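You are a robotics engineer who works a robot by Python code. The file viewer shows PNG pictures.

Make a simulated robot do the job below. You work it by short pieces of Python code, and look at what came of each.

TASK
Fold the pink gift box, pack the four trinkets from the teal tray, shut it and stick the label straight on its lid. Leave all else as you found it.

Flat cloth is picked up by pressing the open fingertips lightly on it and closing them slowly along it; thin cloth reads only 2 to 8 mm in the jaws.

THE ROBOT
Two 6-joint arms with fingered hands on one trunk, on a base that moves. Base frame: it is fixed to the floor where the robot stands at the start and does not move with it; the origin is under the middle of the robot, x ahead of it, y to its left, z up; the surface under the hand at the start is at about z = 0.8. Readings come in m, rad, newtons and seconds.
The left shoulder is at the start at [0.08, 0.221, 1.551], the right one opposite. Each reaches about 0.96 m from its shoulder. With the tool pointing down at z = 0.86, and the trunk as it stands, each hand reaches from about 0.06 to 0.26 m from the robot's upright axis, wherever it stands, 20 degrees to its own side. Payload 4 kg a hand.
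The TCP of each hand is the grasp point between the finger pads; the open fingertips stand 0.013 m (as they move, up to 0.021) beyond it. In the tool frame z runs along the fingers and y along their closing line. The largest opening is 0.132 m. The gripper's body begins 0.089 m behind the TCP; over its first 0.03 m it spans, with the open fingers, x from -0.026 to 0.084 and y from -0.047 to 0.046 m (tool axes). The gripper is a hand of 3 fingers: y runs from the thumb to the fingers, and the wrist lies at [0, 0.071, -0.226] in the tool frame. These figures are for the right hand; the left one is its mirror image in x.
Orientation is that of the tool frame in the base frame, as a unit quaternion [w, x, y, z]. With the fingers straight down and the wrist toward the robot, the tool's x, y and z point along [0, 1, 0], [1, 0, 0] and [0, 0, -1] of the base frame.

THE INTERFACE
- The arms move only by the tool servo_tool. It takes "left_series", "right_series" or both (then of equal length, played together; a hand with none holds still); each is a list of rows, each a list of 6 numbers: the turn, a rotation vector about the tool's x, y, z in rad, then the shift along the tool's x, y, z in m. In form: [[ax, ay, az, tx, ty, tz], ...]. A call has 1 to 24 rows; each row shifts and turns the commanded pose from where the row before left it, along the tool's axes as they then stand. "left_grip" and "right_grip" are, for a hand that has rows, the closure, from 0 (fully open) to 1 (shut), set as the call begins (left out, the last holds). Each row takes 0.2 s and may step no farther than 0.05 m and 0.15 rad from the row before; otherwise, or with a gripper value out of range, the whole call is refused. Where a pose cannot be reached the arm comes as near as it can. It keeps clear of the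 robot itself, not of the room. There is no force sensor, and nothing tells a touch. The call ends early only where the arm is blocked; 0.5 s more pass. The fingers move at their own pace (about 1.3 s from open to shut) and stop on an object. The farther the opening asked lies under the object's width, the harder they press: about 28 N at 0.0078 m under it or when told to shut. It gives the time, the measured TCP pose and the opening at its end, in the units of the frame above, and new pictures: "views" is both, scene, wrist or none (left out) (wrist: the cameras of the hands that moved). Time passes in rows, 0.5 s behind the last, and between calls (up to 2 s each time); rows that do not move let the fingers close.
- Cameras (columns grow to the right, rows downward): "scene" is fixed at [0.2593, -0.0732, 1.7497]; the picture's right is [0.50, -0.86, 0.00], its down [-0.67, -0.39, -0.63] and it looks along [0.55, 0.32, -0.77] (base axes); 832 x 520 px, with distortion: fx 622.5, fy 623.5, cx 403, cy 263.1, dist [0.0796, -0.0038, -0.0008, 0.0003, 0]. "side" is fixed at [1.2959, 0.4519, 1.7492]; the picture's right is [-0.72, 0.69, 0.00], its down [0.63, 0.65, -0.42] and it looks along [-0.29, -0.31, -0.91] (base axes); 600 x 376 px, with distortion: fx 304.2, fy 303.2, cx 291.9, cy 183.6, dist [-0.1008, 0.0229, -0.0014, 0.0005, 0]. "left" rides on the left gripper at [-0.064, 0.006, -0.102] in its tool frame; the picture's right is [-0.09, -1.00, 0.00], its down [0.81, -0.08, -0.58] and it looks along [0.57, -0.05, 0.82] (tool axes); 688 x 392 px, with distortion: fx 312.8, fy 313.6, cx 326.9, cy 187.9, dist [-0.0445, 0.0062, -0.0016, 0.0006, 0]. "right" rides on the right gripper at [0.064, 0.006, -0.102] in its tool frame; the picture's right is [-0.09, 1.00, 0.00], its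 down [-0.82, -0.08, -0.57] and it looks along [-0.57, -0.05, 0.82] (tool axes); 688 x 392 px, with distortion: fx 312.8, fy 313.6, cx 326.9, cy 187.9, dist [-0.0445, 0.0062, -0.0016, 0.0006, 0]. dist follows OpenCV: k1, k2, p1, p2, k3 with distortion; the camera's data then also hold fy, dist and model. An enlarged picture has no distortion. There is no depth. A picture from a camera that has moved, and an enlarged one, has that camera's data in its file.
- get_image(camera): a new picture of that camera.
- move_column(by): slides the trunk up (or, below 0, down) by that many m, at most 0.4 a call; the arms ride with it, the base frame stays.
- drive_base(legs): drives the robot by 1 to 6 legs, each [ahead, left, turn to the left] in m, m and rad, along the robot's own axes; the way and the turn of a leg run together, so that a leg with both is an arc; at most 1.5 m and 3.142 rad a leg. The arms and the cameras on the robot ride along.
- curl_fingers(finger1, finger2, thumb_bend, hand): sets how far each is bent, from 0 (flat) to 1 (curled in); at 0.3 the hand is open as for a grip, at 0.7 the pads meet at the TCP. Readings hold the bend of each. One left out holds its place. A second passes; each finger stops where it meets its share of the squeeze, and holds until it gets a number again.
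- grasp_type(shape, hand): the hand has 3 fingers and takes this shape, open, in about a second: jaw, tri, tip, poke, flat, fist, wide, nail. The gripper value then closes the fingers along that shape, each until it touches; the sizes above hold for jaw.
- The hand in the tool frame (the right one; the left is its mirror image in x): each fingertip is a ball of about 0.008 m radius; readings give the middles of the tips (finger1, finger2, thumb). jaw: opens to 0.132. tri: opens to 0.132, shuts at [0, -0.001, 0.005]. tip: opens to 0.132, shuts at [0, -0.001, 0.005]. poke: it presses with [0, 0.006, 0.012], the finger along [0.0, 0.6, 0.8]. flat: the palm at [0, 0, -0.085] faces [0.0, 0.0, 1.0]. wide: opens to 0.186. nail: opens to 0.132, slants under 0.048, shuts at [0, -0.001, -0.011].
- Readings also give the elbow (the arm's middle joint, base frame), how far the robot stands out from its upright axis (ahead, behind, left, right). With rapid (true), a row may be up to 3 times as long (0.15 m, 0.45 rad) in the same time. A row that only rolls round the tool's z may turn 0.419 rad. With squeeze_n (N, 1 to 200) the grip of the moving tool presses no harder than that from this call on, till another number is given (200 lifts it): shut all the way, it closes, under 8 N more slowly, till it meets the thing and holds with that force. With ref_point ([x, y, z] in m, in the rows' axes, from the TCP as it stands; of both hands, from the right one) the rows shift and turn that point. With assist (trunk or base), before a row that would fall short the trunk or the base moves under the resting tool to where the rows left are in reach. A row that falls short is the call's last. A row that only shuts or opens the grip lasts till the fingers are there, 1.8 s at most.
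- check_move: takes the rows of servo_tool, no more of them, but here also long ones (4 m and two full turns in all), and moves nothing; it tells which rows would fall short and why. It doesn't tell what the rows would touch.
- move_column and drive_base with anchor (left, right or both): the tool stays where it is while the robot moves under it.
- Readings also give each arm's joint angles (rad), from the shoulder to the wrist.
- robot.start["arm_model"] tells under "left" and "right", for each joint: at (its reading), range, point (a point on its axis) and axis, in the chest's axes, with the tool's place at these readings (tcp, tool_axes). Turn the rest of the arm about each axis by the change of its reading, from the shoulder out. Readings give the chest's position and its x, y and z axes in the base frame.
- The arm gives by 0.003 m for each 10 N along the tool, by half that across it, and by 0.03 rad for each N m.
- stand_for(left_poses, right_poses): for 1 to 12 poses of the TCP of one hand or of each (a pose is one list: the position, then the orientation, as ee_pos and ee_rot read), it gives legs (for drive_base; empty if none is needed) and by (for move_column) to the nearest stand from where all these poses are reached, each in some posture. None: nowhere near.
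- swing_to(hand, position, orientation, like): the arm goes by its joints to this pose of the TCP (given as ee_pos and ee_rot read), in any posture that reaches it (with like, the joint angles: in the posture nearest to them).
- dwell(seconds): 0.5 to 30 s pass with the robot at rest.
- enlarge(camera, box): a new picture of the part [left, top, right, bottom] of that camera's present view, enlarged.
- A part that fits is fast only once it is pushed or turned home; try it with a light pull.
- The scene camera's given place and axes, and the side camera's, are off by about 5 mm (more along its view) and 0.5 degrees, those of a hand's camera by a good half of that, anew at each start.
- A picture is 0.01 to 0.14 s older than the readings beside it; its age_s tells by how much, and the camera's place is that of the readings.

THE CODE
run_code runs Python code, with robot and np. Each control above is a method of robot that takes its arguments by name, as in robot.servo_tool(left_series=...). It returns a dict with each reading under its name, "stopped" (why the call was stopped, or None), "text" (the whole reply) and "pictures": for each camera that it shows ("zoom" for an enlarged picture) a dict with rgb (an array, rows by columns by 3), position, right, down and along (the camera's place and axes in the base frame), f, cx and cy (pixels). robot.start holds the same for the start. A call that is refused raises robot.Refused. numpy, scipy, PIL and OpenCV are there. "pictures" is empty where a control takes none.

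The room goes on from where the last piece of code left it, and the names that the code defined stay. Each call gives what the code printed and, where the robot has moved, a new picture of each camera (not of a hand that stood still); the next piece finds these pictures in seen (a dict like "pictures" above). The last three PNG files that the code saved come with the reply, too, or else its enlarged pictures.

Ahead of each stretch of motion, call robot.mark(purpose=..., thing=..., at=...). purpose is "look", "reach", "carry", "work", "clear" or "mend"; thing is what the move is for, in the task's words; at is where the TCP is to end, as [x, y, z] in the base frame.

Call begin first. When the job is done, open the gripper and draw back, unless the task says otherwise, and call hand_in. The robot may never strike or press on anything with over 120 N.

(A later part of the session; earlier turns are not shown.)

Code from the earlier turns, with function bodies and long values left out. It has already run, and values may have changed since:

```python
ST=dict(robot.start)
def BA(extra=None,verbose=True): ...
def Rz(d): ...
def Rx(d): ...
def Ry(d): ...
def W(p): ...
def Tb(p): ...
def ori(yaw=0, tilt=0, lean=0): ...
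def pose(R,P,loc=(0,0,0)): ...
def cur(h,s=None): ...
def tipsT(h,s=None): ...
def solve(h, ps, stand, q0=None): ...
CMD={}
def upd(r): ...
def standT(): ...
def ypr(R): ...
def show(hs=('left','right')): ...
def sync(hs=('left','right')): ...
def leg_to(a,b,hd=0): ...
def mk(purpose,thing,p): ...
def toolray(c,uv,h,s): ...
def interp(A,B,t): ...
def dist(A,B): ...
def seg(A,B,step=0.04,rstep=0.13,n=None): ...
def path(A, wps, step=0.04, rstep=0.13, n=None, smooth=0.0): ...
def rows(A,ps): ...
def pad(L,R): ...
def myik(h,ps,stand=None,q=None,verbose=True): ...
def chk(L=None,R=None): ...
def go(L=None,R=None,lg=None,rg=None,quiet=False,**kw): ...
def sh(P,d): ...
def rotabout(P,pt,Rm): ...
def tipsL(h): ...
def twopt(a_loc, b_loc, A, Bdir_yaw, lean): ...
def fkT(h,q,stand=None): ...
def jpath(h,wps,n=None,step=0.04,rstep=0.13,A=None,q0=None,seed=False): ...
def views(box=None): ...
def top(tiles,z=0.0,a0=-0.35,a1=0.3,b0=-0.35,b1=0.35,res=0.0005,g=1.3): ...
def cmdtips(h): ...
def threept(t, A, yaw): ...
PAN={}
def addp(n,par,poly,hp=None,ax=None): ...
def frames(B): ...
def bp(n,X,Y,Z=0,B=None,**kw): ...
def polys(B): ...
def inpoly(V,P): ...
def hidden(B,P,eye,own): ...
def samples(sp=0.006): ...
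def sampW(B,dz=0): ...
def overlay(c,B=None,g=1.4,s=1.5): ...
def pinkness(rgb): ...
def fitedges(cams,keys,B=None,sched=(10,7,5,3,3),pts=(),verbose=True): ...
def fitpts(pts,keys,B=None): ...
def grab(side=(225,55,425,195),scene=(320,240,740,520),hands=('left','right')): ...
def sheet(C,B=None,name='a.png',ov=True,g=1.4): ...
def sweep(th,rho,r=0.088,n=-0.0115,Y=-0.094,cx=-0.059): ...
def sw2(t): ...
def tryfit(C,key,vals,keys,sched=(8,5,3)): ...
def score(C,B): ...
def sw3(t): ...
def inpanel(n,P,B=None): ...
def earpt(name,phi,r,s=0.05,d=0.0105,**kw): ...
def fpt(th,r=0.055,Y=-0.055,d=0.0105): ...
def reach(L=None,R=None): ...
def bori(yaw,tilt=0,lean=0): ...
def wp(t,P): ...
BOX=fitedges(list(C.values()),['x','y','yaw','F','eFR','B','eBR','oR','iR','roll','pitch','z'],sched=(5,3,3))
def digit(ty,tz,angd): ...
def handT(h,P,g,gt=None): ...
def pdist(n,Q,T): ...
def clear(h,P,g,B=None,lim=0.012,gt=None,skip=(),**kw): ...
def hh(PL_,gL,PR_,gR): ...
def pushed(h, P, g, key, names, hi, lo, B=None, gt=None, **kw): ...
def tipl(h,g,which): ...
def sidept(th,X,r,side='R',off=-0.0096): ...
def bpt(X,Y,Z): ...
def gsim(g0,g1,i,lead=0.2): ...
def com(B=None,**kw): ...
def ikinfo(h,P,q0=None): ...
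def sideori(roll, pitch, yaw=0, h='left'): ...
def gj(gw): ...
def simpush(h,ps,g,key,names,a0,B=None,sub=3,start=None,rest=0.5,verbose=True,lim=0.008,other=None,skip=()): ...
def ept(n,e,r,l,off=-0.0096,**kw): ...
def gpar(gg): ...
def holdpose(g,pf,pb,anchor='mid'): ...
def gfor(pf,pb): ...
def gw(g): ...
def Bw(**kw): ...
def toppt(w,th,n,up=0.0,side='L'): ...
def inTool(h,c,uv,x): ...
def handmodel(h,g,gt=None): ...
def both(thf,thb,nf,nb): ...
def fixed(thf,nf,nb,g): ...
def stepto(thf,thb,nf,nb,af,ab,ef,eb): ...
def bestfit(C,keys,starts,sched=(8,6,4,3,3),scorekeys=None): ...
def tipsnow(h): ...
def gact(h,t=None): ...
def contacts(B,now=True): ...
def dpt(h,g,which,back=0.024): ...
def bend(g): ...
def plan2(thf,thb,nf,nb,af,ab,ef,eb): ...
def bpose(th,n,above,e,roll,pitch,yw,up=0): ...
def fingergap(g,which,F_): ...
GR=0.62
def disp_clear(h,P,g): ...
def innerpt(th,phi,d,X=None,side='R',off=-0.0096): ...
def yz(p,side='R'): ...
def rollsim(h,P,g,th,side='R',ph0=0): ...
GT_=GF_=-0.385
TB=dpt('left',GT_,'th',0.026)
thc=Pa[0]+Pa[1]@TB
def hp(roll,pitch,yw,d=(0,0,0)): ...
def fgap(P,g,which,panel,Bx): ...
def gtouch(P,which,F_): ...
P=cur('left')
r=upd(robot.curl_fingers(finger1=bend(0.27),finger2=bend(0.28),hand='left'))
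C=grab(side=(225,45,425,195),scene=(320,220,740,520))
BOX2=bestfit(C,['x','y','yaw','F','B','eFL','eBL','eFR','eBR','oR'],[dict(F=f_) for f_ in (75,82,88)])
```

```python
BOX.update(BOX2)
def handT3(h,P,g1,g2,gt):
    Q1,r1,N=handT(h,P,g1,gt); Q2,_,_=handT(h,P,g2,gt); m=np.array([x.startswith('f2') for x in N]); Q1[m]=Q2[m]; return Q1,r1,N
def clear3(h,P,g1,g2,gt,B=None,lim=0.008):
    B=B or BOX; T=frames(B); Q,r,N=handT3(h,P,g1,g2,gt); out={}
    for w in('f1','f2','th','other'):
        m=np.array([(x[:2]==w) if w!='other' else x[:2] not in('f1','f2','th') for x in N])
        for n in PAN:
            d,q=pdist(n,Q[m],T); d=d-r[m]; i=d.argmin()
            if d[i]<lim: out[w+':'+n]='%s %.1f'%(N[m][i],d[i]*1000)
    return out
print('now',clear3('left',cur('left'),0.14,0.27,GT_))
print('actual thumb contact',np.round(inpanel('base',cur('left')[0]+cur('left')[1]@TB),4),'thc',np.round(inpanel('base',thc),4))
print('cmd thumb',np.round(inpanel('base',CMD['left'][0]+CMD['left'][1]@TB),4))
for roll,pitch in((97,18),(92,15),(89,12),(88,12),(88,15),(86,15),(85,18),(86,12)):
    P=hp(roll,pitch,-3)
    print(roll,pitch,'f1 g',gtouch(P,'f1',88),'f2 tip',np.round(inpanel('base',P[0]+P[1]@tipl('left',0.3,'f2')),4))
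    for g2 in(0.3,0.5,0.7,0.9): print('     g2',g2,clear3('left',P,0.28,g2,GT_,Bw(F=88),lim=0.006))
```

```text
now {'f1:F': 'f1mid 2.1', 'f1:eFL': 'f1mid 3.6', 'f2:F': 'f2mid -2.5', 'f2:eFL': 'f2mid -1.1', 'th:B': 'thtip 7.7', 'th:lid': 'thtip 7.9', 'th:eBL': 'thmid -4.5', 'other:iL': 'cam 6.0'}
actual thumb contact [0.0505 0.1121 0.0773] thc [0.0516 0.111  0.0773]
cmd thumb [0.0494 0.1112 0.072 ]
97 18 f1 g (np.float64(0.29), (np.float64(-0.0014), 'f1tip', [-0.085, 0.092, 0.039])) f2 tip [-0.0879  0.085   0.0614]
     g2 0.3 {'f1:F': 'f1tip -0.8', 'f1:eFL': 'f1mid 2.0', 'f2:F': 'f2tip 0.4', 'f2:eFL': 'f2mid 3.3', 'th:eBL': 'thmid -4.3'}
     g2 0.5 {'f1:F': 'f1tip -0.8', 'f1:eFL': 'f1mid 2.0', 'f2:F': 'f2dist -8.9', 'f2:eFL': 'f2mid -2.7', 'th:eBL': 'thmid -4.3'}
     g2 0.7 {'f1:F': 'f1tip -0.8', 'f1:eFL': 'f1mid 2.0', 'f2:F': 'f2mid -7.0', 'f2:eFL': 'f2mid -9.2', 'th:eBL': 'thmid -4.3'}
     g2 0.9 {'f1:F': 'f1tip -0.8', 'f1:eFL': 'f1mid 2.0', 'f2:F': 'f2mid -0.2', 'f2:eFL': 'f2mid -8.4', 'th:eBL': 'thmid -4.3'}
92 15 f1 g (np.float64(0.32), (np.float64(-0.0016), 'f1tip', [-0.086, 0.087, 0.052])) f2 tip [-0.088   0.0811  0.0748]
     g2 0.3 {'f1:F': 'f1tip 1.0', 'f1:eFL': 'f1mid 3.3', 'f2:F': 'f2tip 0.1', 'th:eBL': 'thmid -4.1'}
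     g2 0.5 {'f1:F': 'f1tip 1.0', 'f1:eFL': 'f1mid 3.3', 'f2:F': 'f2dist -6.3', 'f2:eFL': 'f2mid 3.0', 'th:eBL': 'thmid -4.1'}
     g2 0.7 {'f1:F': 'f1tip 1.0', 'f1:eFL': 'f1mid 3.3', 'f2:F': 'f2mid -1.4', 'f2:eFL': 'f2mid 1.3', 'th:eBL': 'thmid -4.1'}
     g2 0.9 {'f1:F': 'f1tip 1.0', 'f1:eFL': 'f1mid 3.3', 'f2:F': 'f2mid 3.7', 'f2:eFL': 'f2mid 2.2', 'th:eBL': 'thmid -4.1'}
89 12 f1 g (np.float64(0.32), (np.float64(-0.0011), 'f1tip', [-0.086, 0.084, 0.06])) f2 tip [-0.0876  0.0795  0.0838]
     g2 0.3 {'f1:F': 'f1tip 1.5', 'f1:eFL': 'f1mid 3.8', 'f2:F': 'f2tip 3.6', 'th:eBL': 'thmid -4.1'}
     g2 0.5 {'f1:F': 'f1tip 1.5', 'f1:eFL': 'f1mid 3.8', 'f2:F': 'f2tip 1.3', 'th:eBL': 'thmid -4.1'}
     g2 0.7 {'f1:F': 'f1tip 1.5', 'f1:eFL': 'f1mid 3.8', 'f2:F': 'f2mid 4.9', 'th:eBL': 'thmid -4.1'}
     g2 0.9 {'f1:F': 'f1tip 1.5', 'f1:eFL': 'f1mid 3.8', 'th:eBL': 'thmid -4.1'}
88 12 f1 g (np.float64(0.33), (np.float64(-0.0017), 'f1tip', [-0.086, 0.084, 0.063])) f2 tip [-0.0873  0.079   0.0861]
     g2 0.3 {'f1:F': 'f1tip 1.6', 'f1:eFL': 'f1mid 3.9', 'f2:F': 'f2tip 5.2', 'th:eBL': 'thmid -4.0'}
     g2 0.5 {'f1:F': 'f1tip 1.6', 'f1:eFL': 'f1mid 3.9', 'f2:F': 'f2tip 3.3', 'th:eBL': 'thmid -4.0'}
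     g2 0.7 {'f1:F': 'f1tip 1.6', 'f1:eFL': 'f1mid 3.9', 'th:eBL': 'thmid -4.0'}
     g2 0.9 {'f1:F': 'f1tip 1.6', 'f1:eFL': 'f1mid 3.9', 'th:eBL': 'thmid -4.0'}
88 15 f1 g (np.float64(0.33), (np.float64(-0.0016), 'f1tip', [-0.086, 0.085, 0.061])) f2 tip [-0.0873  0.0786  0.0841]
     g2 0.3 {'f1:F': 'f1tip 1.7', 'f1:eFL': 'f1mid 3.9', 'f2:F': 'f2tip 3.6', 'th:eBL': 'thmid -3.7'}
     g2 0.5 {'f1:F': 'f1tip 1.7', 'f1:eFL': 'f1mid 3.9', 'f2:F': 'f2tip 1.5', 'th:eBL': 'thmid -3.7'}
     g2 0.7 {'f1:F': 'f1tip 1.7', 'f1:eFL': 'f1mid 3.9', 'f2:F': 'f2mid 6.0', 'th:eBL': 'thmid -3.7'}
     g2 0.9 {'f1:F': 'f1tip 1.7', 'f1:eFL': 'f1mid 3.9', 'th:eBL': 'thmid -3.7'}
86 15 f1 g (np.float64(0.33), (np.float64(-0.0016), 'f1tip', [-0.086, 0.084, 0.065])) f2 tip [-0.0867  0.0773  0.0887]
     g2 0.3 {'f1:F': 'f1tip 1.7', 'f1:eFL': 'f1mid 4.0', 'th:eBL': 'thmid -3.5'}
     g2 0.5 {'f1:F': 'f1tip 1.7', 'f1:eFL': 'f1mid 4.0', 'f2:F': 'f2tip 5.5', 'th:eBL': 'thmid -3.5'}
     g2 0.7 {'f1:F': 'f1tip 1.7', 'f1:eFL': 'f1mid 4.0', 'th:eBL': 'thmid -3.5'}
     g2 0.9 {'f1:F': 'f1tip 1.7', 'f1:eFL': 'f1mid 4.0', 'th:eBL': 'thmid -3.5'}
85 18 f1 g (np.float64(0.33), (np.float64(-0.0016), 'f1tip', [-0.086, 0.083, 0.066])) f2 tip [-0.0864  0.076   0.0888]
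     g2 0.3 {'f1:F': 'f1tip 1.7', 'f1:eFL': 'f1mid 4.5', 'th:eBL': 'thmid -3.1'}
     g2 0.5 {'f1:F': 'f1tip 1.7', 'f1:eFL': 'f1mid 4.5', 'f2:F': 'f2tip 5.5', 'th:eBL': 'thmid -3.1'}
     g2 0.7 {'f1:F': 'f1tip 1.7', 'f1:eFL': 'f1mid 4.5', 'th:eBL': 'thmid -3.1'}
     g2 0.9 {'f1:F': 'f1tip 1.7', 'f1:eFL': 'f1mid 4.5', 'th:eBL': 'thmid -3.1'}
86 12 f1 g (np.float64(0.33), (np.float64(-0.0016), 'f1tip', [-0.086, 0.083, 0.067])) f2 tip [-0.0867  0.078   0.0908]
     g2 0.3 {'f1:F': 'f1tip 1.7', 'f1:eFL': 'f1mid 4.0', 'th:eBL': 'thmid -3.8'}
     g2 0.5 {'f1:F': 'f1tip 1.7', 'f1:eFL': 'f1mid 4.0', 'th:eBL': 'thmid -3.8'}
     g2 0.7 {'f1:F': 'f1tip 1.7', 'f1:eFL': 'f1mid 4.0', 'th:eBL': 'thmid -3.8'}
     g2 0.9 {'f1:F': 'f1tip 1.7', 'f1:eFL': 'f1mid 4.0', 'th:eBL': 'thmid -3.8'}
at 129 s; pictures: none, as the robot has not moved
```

```python
tcmd=CMD['left'][0]+CMD['left'][1]@TB
def hc(roll,pitch,yw,d=(0,0,0)): return pose(sideori(roll,pitch,yw),tcmd+bpt(*d)-bpt(0,0,0),TB)
print(dist(hc(97,18,-3),CMD['left']))
P1=hc(85.5,15,-3,(-0.002,0,-0.001))
L=path(CMD['left'],[P1],n=3)
print(reach(L)); myik('left',L)
print(hh(P1,0.3,cur('right'),GR))
mk('work','front wall of the gift box',P1[0])
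go(L)
r=upd(robot.curl_fingers(finger1=bend(0.34),finger2=bend(0.85),hand='left'))
print(r['left_bend'],r['left_fingertips']); show(['left'])
C=grab(side=(225,45,425,195),scene=(320,220,740,520))
BOX2=bestfit(C,['x','y','yaw','F','B','eFL','eBL','eFR','eBR','oR'],[dict(F=f_) for f_ in (82,88)])
sheet(C,BOX2)
```

```text
(np.float64(3.776547147466474e-05), np.float64(0.0004345045215389031))
every row is in reach
left 3 rows; ik err 0.0000 margin,row,joint (np.float64(0.43), 2, 5) max dq 0.12 q end [ 0.21 -0.03  1.09  1.67 -0.88  2.58]
thtip/f2prox 44
NOTE ["left joints allow a turn about the tool's z of: [1.047, -0.175]"]
left [-0.1264  0.087   0.0722] yaw,tilt,lean [-160.8    9.5   74.6] gap 0.1472  err(mm) [2.  2.1 2.6] rot [ 0.4 -1.8 -0.3]
   tips [[-0.1839, 0.0759, 0.0623], [-0.1756, 0.0661, 0.0841], [-0.0274, 0.1176, 0.071]] q [ 0.22  -0.049  1.122  1.681 -0.885  2.546]
t 130.7 stand [-0.606  0.     0.707  0.451] stopped None
[0.41, 0.64, 0.09] [[-0.012, 0.0554, 0.0041], [0.0122, 0.0184, 0.0048], [-0.0002, -0.1027, -0.0132]]
left [-0.126   0.087   0.0726] yaw,tilt,lean [-160.3    9.9   74.6] gap 0.1454  err(mm) [2.4 2.1 3. ] rot [ 0.4 -1.7 -0.1]
   tips [[-0.1809, 0.0763, 0.0625], [-0.1422, 0.0761, 0.0839], [-0.0272, 0.1177, 0.0712]] q [ 0.222 -0.049  1.124  1.676 -0.883  2.553]
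t 132.4 stand [-0.606 -0.     0.707  0.451] stopped None
{'x': -0.0745, 'y': 0.0111, 'yaw': 12.2, 'F': 82.0, 'B': 87.3, 'eFL': 76.0, 'eBL': 87.9, 'eFR': 80.4, 'eBR': 82.3, 'oR': 44.8} n [690, 664, 170, 191] med 0.73
at 133 s; pictures: scene, left, side, a.png
```

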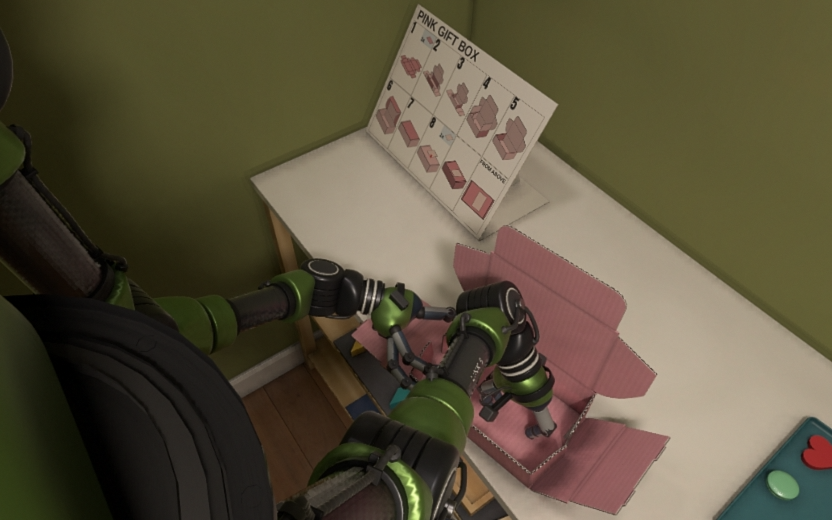

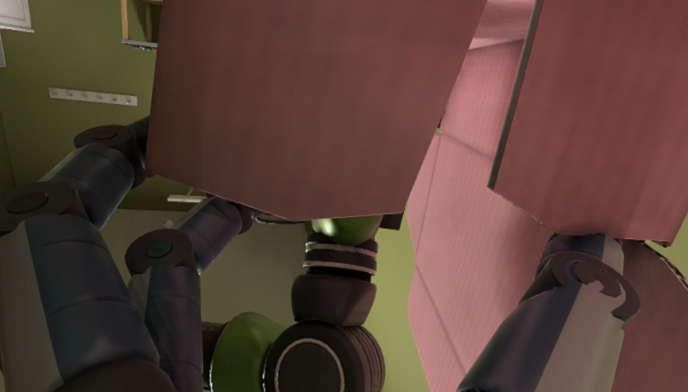

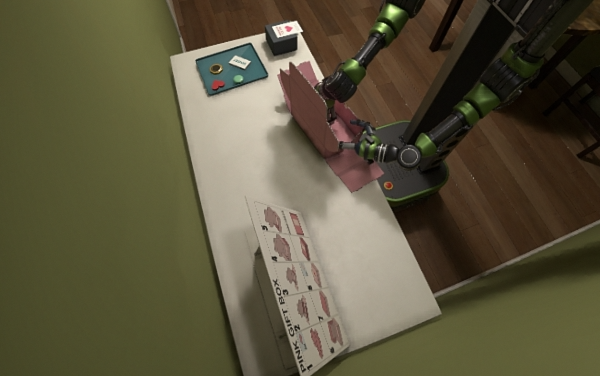

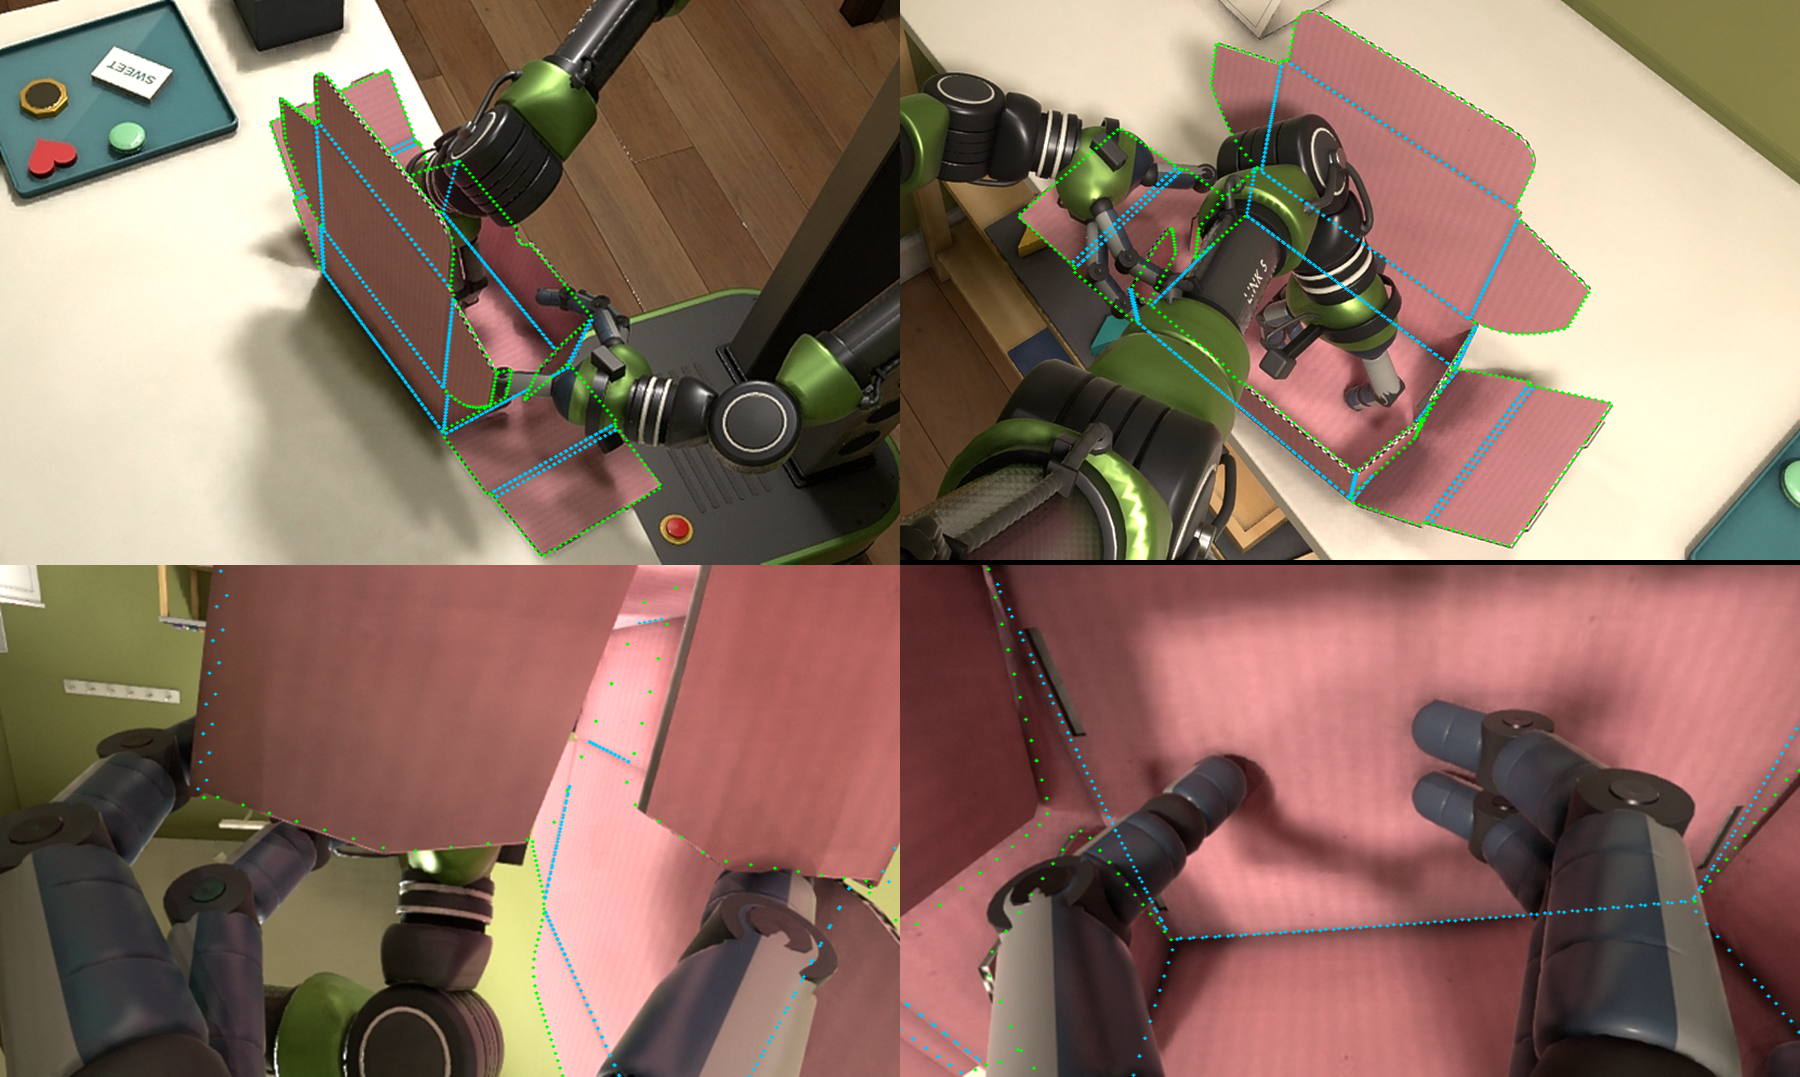

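```python
BOX.update(BOX2)
r=upd(robot.curl_fingers(finger1=bend(0.38),hand='left'))
print(r['left_bend'],r['left_fingertips']); show(['left'])
C=grab(side=(225,45,425,195),scene=(320,220,740,520))
BOX2=bestfit(C,['x','y','yaw','F','B','eFL','eBL','eFR','eBR','oR'],[dict(F=f_) for f_ in (82,88)])
sheet(C,BOX2)
BOX.update(BOX2)
g1=gact('left')[0]; print(g1,clear3('left',cur('left'),g1,0.85,GT_,lim=0.012))
for roll in(88,90,92,94,96):
    P=hc(roll,16,-3,(-0.002,0,-0.001)); print(roll,clear3('left',P,g1,0.85,GT_,lim=0.008))
```

```text
[0.44, 0.64, 0.09] [[-0.0123, 0.0504, 0.0064], [0.0122, 0.0184, 0.0048], [-0.0002, -0.1027, -0.0132]]
left [-0.1261  0.0872  0.0726] yaw,tilt,lean [-159.9   10.3   74.5] gap 0.1398  err(mm) [2.2 2.3 3. ] rot [ 0.5 -1.6 -0.1]
   tips [[-0.1758, 0.0753, 0.0615], [-0.1423, 0.0763, 0.084], [-0.0273, 0.118, 0.071]] q [ 0.222 -0.049  1.124  1.674 -0.883  2.557]
t 133.9 stand [-0.606 -0.     0.707  0.451] stopped None
{'x': -0.0746, 'y': 0.0114, 'yaw': 12.2, 'F': 88.8, 'B': 87.6, 'eFL': 76.3, 'eBL': 87.9, 'eFR': 86.6, 'eBR': 82.2, 'oR': 45.0} n [673, 691, 158, 190] med 0.71
0.3575757575757575 {'f1:F': 'f1tip -1.3', 'f1:eFL': 'f1mid 3.8', 'f2:F': 'f2mid 9.0', 'f2:eFL': 'f2mid 11.1', 'th:B': 'thtip 4.5', 'th:lid': 'thtip 5.3', 'th:eBL': 'thmid -4.5', 'th:flL': 'thdist 11.4'}
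88 {'f1:F': 'f1tip 1.5', 'f1:eFL': 'f1mid 6.5', 'f2:F': 'f2mid 1.4', 'f2:eFL': 'f2mid 3.8', 'th:B': 'thtip 7.0', 'th:eBL': 'thmid -8.1'}
90 {'f1:F': 'f1tip 1.2', 'f1:eFL': 'f1mid 6.2', 'f2:F': 'f2mid -2.2', 'f2:eFL': 'f2mid -0.4', 'th:B': 'thtip 7.0', 'th:eBL': 'thmid -8.2', 'other:iL': 'cam 7.9'}
92 {'f1:F': 'f1tip 0.7', 'f1:eFL': 'f1mid 5.8', 'f2:F': 'f2mid -5.7', 'f2:eFL': 'f2mid -4.7', 'th:B': 'thtip 7.0', 'th:eBL': 'thmid -8.3', 'other:iL': 'cam 5.0'}
94 {'f1:F': 'f1tip 0.1', 'f1:eFL': 'f1mid 5.3', 'f2:F': 'f2mid -7.4', 'f2:eFL': 'f2mid -8.8', 'th:B': 'thtip 7.1', 'th:eBL': 'thmid -8.3', 'other:sL': 'cam 7.9', 'other:iL': 'cam 2.1'}
96 {'f1:F': 'f1tip -0.7', 'f1:eFL': 'f1mid 4.5', 'f2:F': 'f2mid -7.3', 'f2:eFL': 'f2mid -8.7', 'th:B': 'thtip 7.2', 'th:eBL': 'thmid -8.4', 'other:sL': 'cam 6.1', 'other:iL': 'cam -0.7'}
at 134 s; pictures: scene, left, side, a.png
```

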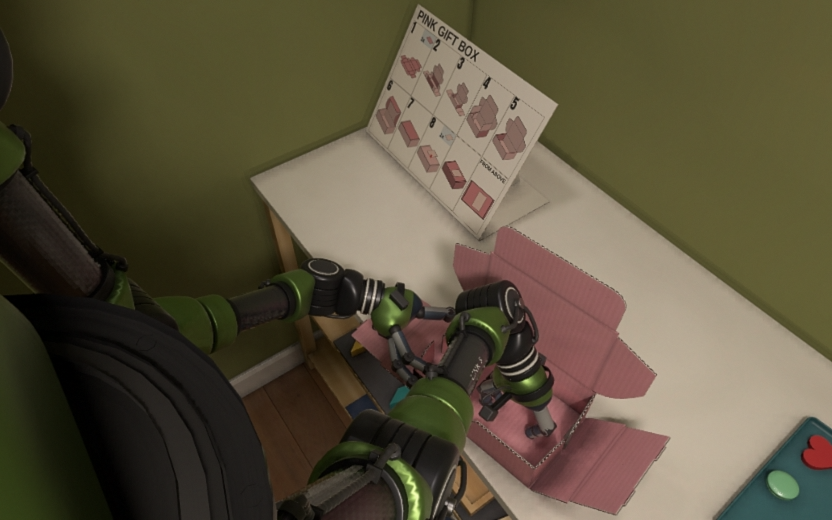

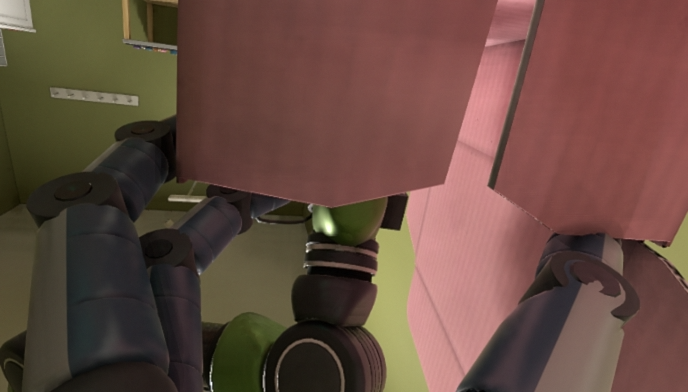

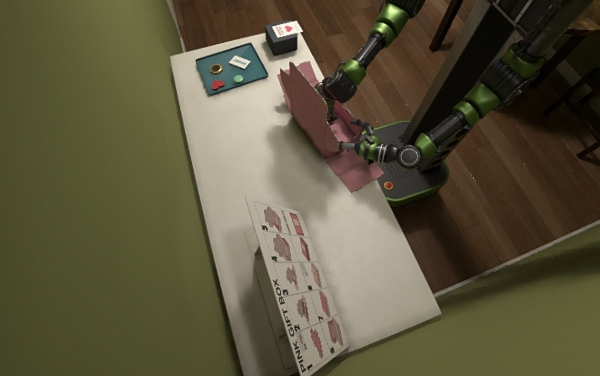

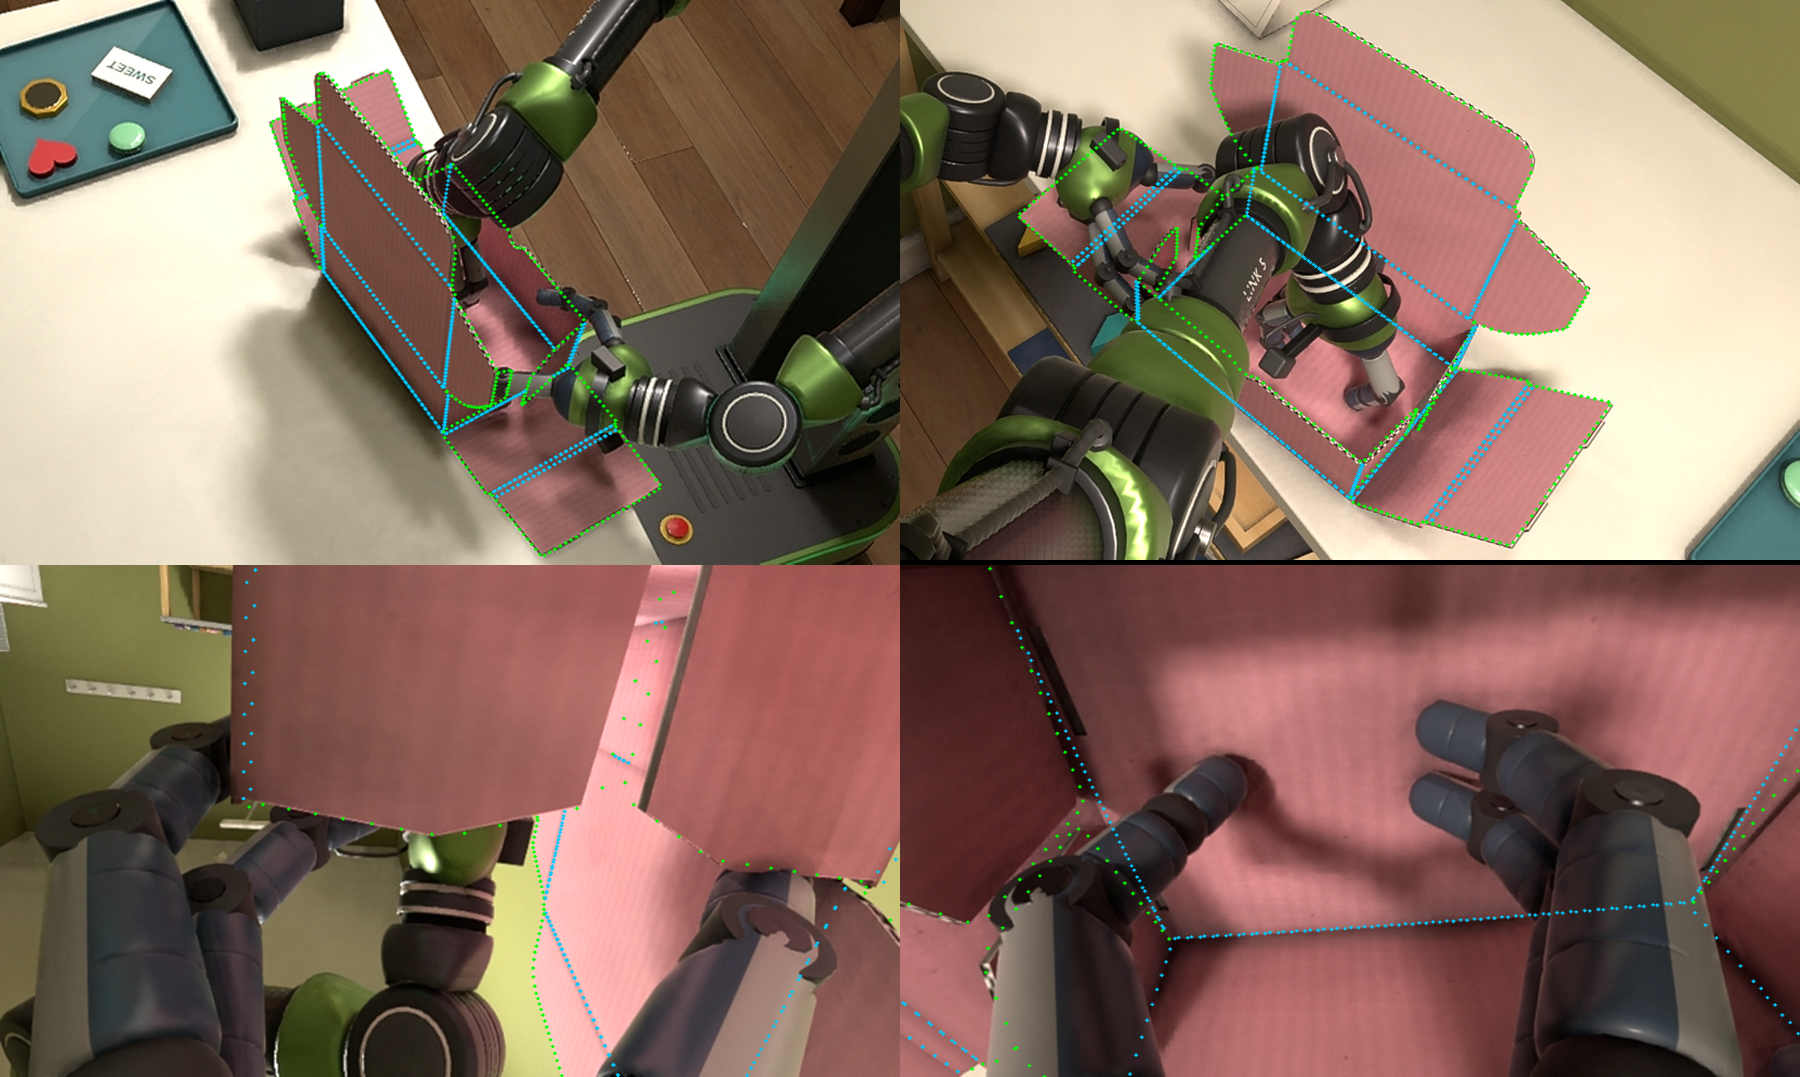

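```python
P2=hc(93,17,-3,(-0.003,0,-0.001))
L=path(CMD['left'],[P2],n=3)
print(reach(L))
mk('work','front and back walls of the gift box',P2[0])
go(L)
print(ST['left_bend'],ST['left_fingertips'])
C=grab(side=(225,45,425,195),scene=(320,220,740,520))
BOX2=bestfit(C,['x','y','yaw','F','B','eFL','eBL','eFR','eBR','oR'],[dict(F=f_) for f_ in (88,91)])
sheet(C,BOX2)
print(clear3('left',cur('left'),gact('left')[0],0.85,GT_,BOX2,lim=0.012))
```

```text
every row is in reach
NOTE ["left joints allow a turn about the tool's z of: [0.873, -0.349]"]
left [-0.1288  0.0889  0.0622] yaw,tilt,lean [176.  -13.   72.6] gap 0.1434  err(mm) [1.2 1.  4.1] rot [ 0.1 -1.   0.1]
   tips [[-0.1815, 0.0786, 0.0449], [-0.1456, 0.0775, 0.07], [-0.0295, 0.1165, 0.0728]] q [ 0.232 -0.026  1.054  1.756 -0.932  2.353]
t 135.2 stand [-0.606 -0.001  0.707  0.451] stopped None
[0.42, 0.64, 0.09] [[-0.0123, 0.0547, 0.0063], [0.0112, 0.0178, 0.0058], [-0.0002, -0.1027, -0.0132]]
{'x': -0.0745, 'y': 0.0114, 'yaw': 12.2, 'F': 85.5, 'B': 87.4, 'eFL': 76.1, 'eBL': 87.5, 'eFR': 88.7, 'eBR': 83.2, 'oR': 44.8} n [677, 672, 222, 185] med 0.76
{'f1:F': 'f1tip 1.4', 'f1:eFL': 'f1mid 4.3', 'f2:F': 'f2mid -1.5', 'f2:eFL': 'f2mid -3.4', 'th:B': 'thtip 7.3', 'th:lid': 'thtip 7.7', 'th:eBL': 'thmid -4.3', 'other:iL': 'cam 9.2'}
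at 135 s; pictures: scene, left, side, a.png
```

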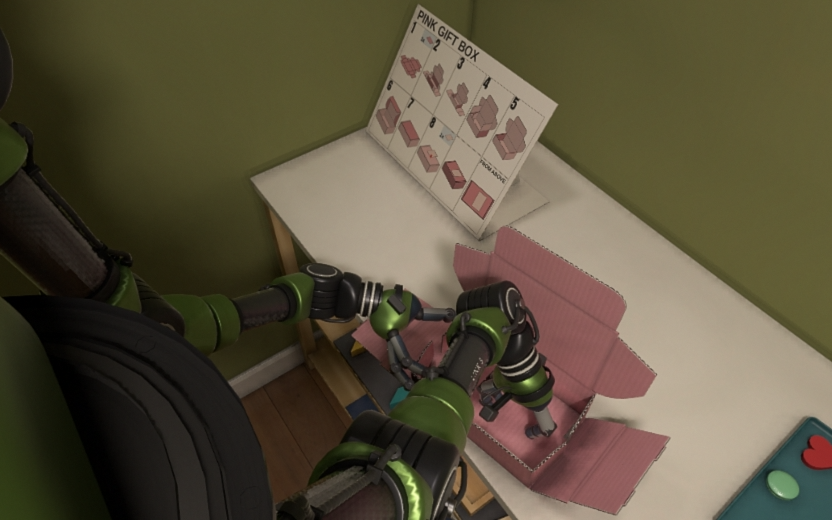

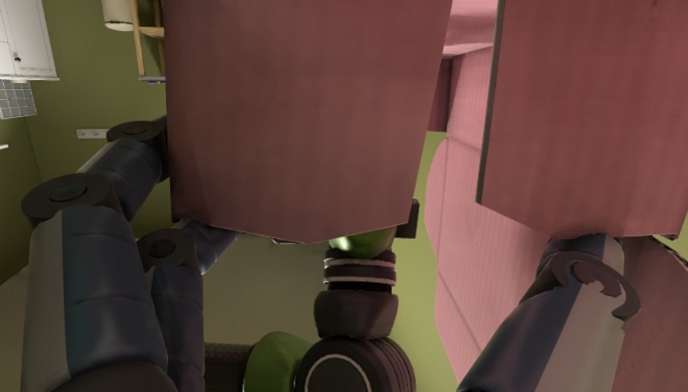

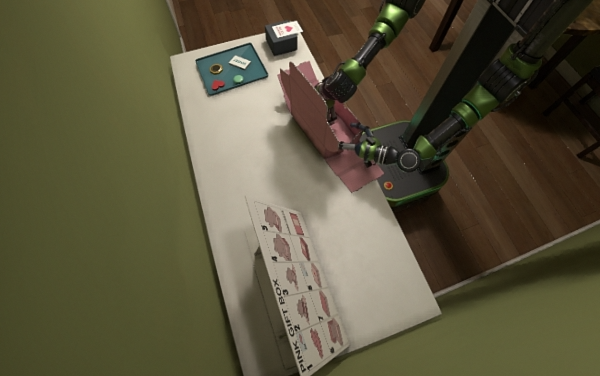

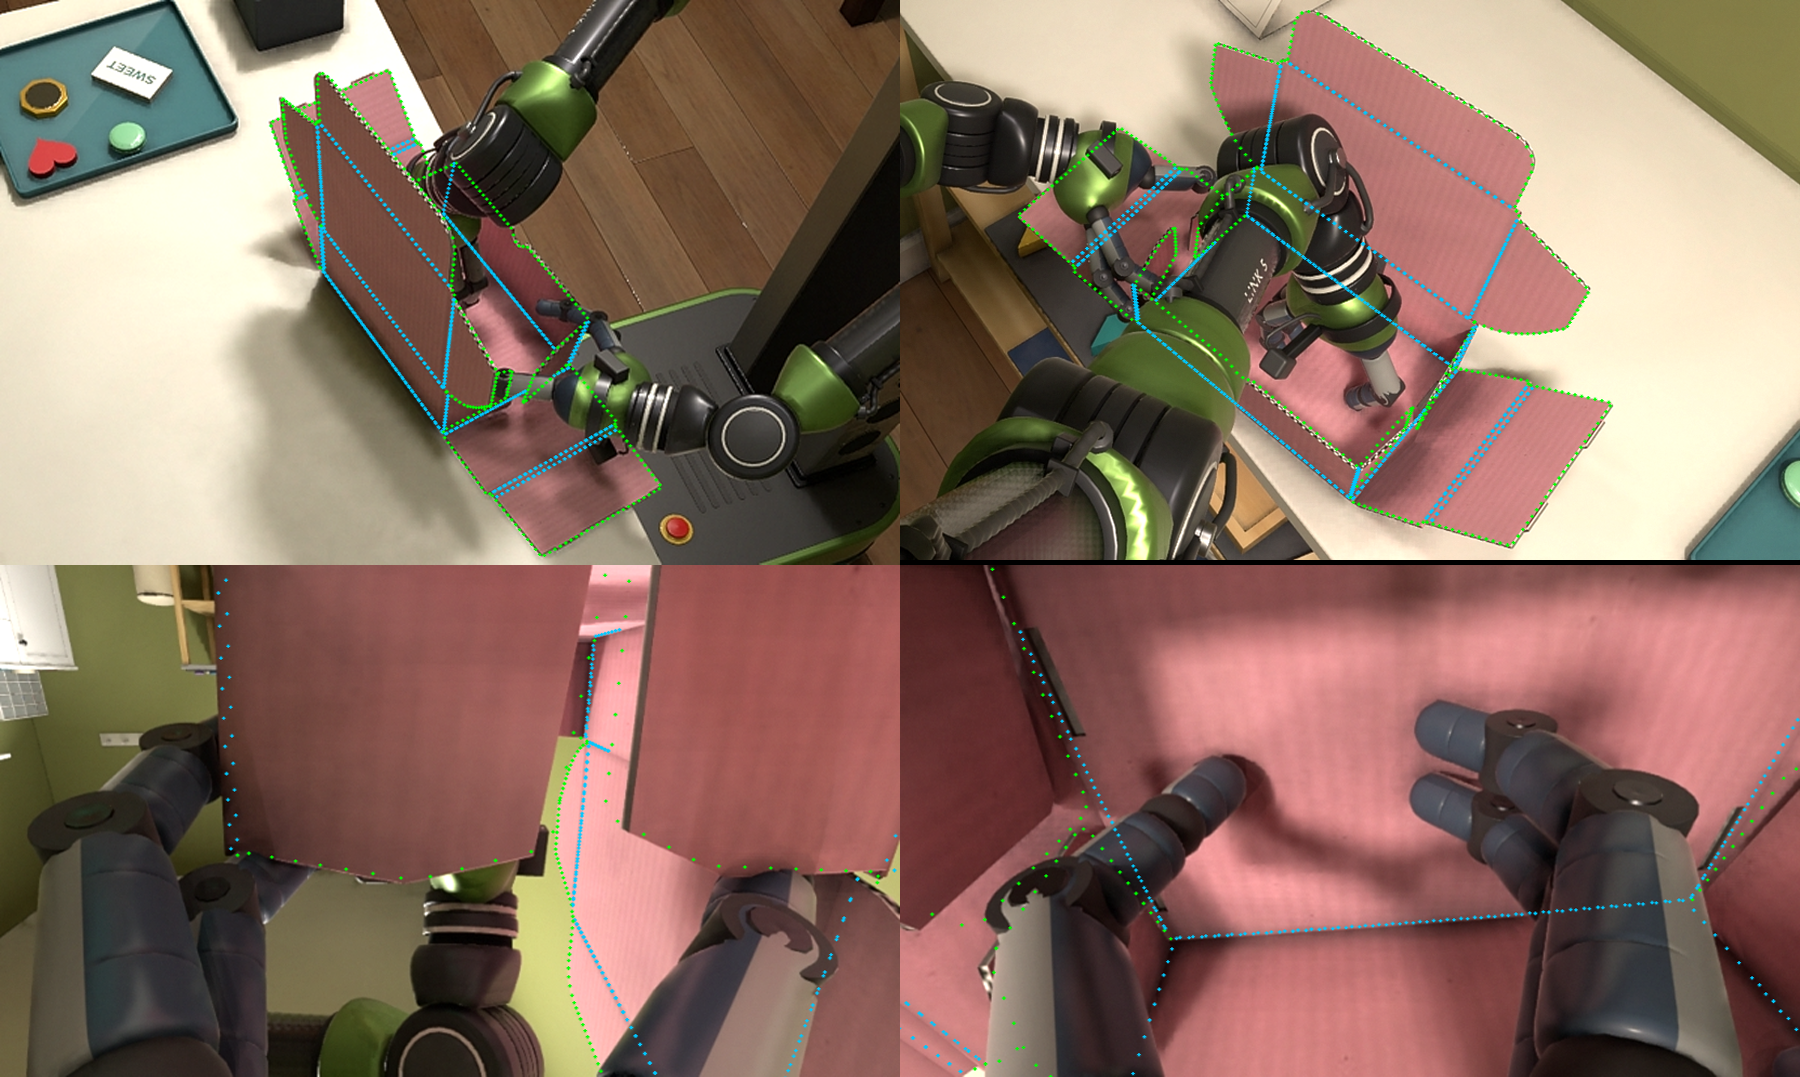

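```python
BOX.update(BOX2); BOX['eFR']=80
def bpose_(P): 
    y,t,l=ypr(Rz(-BOX['yaw'])@P[1]); return np.round(inpanel('base',P[0]),4).tolist(),np.round([y,t,l],1).tolist()
for k,v in list(globals().items()):
    if isinstance(v,list) and len(v)>0 and isinstance(v[0],tuple) and len(v[0])==2 and isinstance(v[0][1],np.ndarray) and v[0][1].shape==(3,3):
        print(k,len(v),bpose_(v[0]),bpose_(v[-1]))
print({k:(p['par'],np.round(p['poly'][:,:2],4).tolist()) for k,p in PAN.items() if k in('oR','sR','iR','eFR','eBR','F','base')})
```

```text
w 7 ([-0.0214, -0.2722, 0.0753], [67.5, 63.0, 0.0]) ([-0.0089, -0.0391, 0.021], [90.5, 0.9, 0.0])
ps 9 ([0.0546, 0.0055, 0.011], [38.8, 4.3, -40.0]) ([-0.0734, 0.0332, 0.011], [38.8, 4.3, -40.0])
L 3 ([-0.0375, 0.0842, 0.0653], [-175.7, 7.1, 74.2]) ([-0.0381, 0.0864, 0.0576], [166.8, -9.7, 72.7])
LF1 8 ([-0.1058, 0.1532, 0.0744], [105.3, -74.5, 39.0]) ([-0.085, 0.0566, 0.0827], [105.3, -74.5, 39.0])
Lp 10 ([-0.0343, 0.0121, 0.0213], [71.3, 5.6, -50.0]) ([-0.0186, 0.027, 0.006], [77.8, 0.5, 0.0])
Rp 11 ([-0.0957, -0.1426, 0.0643], [85.7, 60.5, -0.1]) ([-0.0534, -0.1923, 0.0843], [40.8, 82.0, 0.0])
SW 10 ([0.066, -0.1224, 0.0834], [77.8, 85.0, -6.0]) ([-0.0553, -0.0962, 0.1113], [77.8, 85.0, -58.5])
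saw 5 ([-0.0762, 0.0297, 0.0107], [37.7, 5.9, -41.5]) ([-0.0796, 0.0304, 0.0129], [28.1, 19.2, -50.8])
Rin 14 ([-0.0228, -0.273, 0.0921], [66.9, 61.8, -1.1]) ([-0.0089, -0.0391, 0.004], [90.5, 0.9, 0.0])
back 3 ([-0.0453, -0.0984, 0.1134], [77.8, 85.0, -56.7]) ([-0.0151, -0.1049, 0.1136], [77.8, 85.0, -51.3])
fw 5 ([-0.0291, -0.1019, 0.1137], [77.8, 85.0, -53.7]) ([-0.076, -0.0918, 0.1035], [77.8, 85.0, -60.8])
wps 6 ([-0.1386, -0.1511, 0.0294], [52.6, 75.0, 0.0]) ([-0.0931, -0.1228, 0.0468], [88.6, 58.0, 0.0])
arc 10 ([-0.1633, -0.1503, 0.0689], [62.9, 70.0, 0.0]) ([-0.1244, -0.0607, 0.0843], [62.9, 70.0, 0.0])
Lq 1 ([-0.0774, 0.0856, 0.0551], [159.8, -22.5, 71.0]) ([-0.0774, 0.0856, 0.0551], [159.8, -22.5, 71.0])
w1 7 ([0.0257, 0.0856, 0.0841], [-129.3, 49.7, 74.4]) ([-0.0345, 0.0884, 0.0526], [155.3, -20.6, 70.7])
part1 5 ([-0.1141, -0.0818, 0.0928], [62.9, 70.0, 0.0]) ([-0.1348, -0.1761, 0.0918], [56.1, 74.0, -0.4])
part2 8 ([-0.1441, -0.1708, 0.0756], [54.0, 75.2, -0.4]) ([-0.1527, -0.1434, -0.0235], [45.8, 80.0, 0.0])
arcw 5 ([-0.0543, -0.1823, 0.1047], [42.6, 82.0, 0.0]) ([-0.0522, -0.104, 0.1328], [70.6, 80.0, 0.0])
Rq 7 ([-0.054, -0.1854, 0.0984], [42.0, 82.0, 0.0]) ([-0.0522, -0.104, 0.1328], [70.6, 80.0, 0.0])
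wR 8 ([-0.0584, -0.1467, 0.1286], [70.5, 80.0, 0.0]) ([-0.0315, -0.0492, 0.006], [95.5, 0.7, 0.0])
R1 7 ([-0.0219, -0.2528, 0.0597], [67.5, 64.0, 0.0]) ([-0.0257, -0.1646, 0.0678], [78.5, 67.0, 0.0])
R2 13 ([-0.1089, -0.1761, 0.1357], [68.2, 76.1, -3.7]) ([-0.0315, -0.0492, 0.006], [95.5, 0.7, 0.0])
wL 3 ([-0.0186, 0.027, 0.02], [77.8, 0.5, 0.0]) ([0.0146, 0.1854, 0.0717], [97.5, -62.0, 0.0])
L2 13 ([-0.0186, 0.027, 0.006], [77.8, 0.5, 0.0]) ([0.0146, 0.1854, 0.0717], [97.5, -62.0, 0.0])
LB0 5 ([0.0325, 0.1899, 0.0712], [97.6, -63.5, -0.7]) ([0.0833, 0.1716, 0.0719], [97.8, -69.9, -4.7])
LB1 8 ([0.0726, 0.1621, 0.0845], [97.8, -69.9, -4.7]) ([0.0509, 0.0589, 0.0985], [97.8, -69.9, -4.7])
LF0 10 ([0.0395, 0.0853, 0.1055], [98.2, -70.0, -3.6]) ([-0.1196, 0.159, 0.063], [105.3, -74.5, 39.0])
La 5 ([-0.0812, 0.0759, 0.0866], [105.7, -74.3, 39.8]) ([-0.0617, 0.1428, 0.072], [112.5, -69.9, 56.4])
Lc 6 ([-0.0306, 0.097, 0.1096], [-135.5, 38.3, 77.2]) ([-0.0067, 0.0914, 0.0916], [-126.3, 47.3, 75.2])
Ld 5 ([-0.017, 0.0903, 0.092], [-125.0, 48.5, 74.8]) ([-0.041, 0.091, 0.0855], [-151.2, 22.9, 79.1])
Le 3 ([-0.0592, 0.0884, 0.0851], [-156.6, 17.6, 79.5]) ([-0.0357, 0.0908, 0.0884], [-152.2, 21.9, 79.2])
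Lf 2 ([-0.0367, 0.094, 0.088], [-147.1, 26.9, 78.8]) ([-0.0376, 0.0973, 0.0877], [-142.4, 31.5, 78.2])
Lg 3 ([-0.0374, 0.0978, 0.0854], [-139.0, 34.9, 77.8]) ([-0.0371, 0.0989, 0.0808], [-132.8, 40.9, 76.7])
L0 4 ([-0.0386, 0.0988, 0.0883], [-132.8, 40.9, 76.7]) ([-0.0431, 0.0984, 0.1108], [-132.8, 40.9, 76.7])
w0 4 ([-0.0774, 0.0856, 0.0901], [159.8, -22.5, 71.0]) ([0.0319, 0.0856, 0.0863], [-129.3, 49.7, 74.4])
Lh 12 ([-0.02, 0.0912, 0.0994], [-130.5, 43.2, 76.2]) ([-0.0789, 0.0855, 0.0561], [159.8, -22.5, 71.0])
Rout 14 ([-0.0313, -0.0483, 0.007], [95.5, 0.7, 0.0]) ([-0.0215, -0.2602, 0.0593], [67.5, 63.0, 0.0])
Lh0 7 ([-0.0774, 0.0856, 0.0807], [159.8, -22.5, 71.0]) ([0.0319, 0.0856, 0.0863], [-129.3, 49.7, 74.4])
Lh1 12 ([0.0204, 0.0853, 0.0855], [-129.7, 49.7, 74.4]) ([-0.0345, 0.0884, 0.0526], [155.3, -20.6, 70.7])
{'base': (None, [[-0.0765, -0.1175], [-0.0765, 0.1175], [0.0765, 0.1175], [0.0765, -0.1175]]), 'F': ('base', [[-0.0765, -0.1158], [-0.0765, 0.1158], [-0.152, 0.1158], [-0.152, 0.011], [-0.143, 0.006], [-0.143, -0.006], [-0.152, -0.011], [-0.152, -0.1158]]), 'eFR': ('F', [[-0.08, -0.1158], [-0.08, -0.185], [-0.083, -0.188], [-0.133, -0.188], [-0.1465, -0.162], [-0.15, -0.1158]]), 'eBR': ('B', [[0.08, -0.1158], [0.08, -0.185], [0.083, -0.188], [0.133, -0.188], [0.1465, -0.162], [0.15, -0.1158]]), 'oR': ('base', [[-0.078, -0.1175], [-0.078, -0.1945], [0.078, -0.1945], [0.078, -0.1175]]), 'sR': ('oR', [[-0.074, -0.1945], [-0.074, -0.2005], [0.074, -0.2005], [0.074, -0.1945]]), 'iR': ('sR', [[-0.074, -0.2005], [-0.071, -0.274], [0.071, -0.274], [0.074, -0.2005]])}
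at 135 s; pictures: none, as the robot has not moved
```

```python
PLh=sh(CMD['left'],(0,0,-0.0012))
R0=CMD['right']
Rup=sh(R0,(0,0,0.026))
mk('reach','right side wall of the gift box',bpt(-0.02,-0.25,0.06))
go([PLh]*4,[R0]+path(R0,[sh(R0,(0,0,0.007)),Rup],n=3))
print(ST['left_bend'],ST['left_fingertips'])
C=grab(side=(225,45,425,195),scene=(320,220,740,520))
BOX2=bestfit(C,['x','y','yaw','pitch','roll','F','B','eFL','eBL','eFR','eBR','oR'],[dict(F=f_) for f_ in (85,88)])
sheet(C,BOX2)
```

```text
NOTE ["left joints allow a turn about the tool's z of: [0.873, -0.349]", "right joints allow a turn about the tool's z of: [4.363, -1.571]"]
left [-0.1286  0.0884  0.0612] yaw,tilt,lean [175.2 -13.8  72.3] gap 0.144  err(mm) [1.4 0.6 4.3] rot [ 0.4 -1.2 -0. ]
   tips [[-0.1816, 0.0783, 0.0431], [-0.1463, 0.0778, 0.0698], [-0.0293, 0.1157, 0.0723]] q [ 0.232 -0.026  1.056  1.756 -0.934  2.347]
right [-0.0757 -0.0266  0.0301] yaw,tilt,lean [102.7   0.9  -0. ] gap 0.0502  err(mm) [-0.7  2.1 -0.4] rot [ 0.1 -0.   0. ]
   tips [[-0.094, 0.0027, 0.0257], [-0.071, 0.009, 0.0255], [-0.068, -0.06, 0.0261]] q [-0.534  0.405  0.918 -0.644 -1.571 -1.169]
t 137.3 stand [-0.605  0.     0.707  0.451] stopped None
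[0.42, 0.64, 0.08] [[-0.0128, 0.0551, 0.0064], [0.0119, 0.0184, 0.0046], [-0.0002, -0.1027, -0.0132]]
{'x': -0.0744, 'y': 0.0114, 'yaw': 12.1, 'pitch': 0.2, 'roll': 0.1, 'F': 85.0, 'B': 87.0, 'eFL': 73.8, 'eBL': 83.5, 'eFR': 82.0, 'eBR': 84.6, 'oR': 45.0} n [676, 654, 235, 240] med 0.74
at 137 s; pictures: scene, right, side, a.png
```

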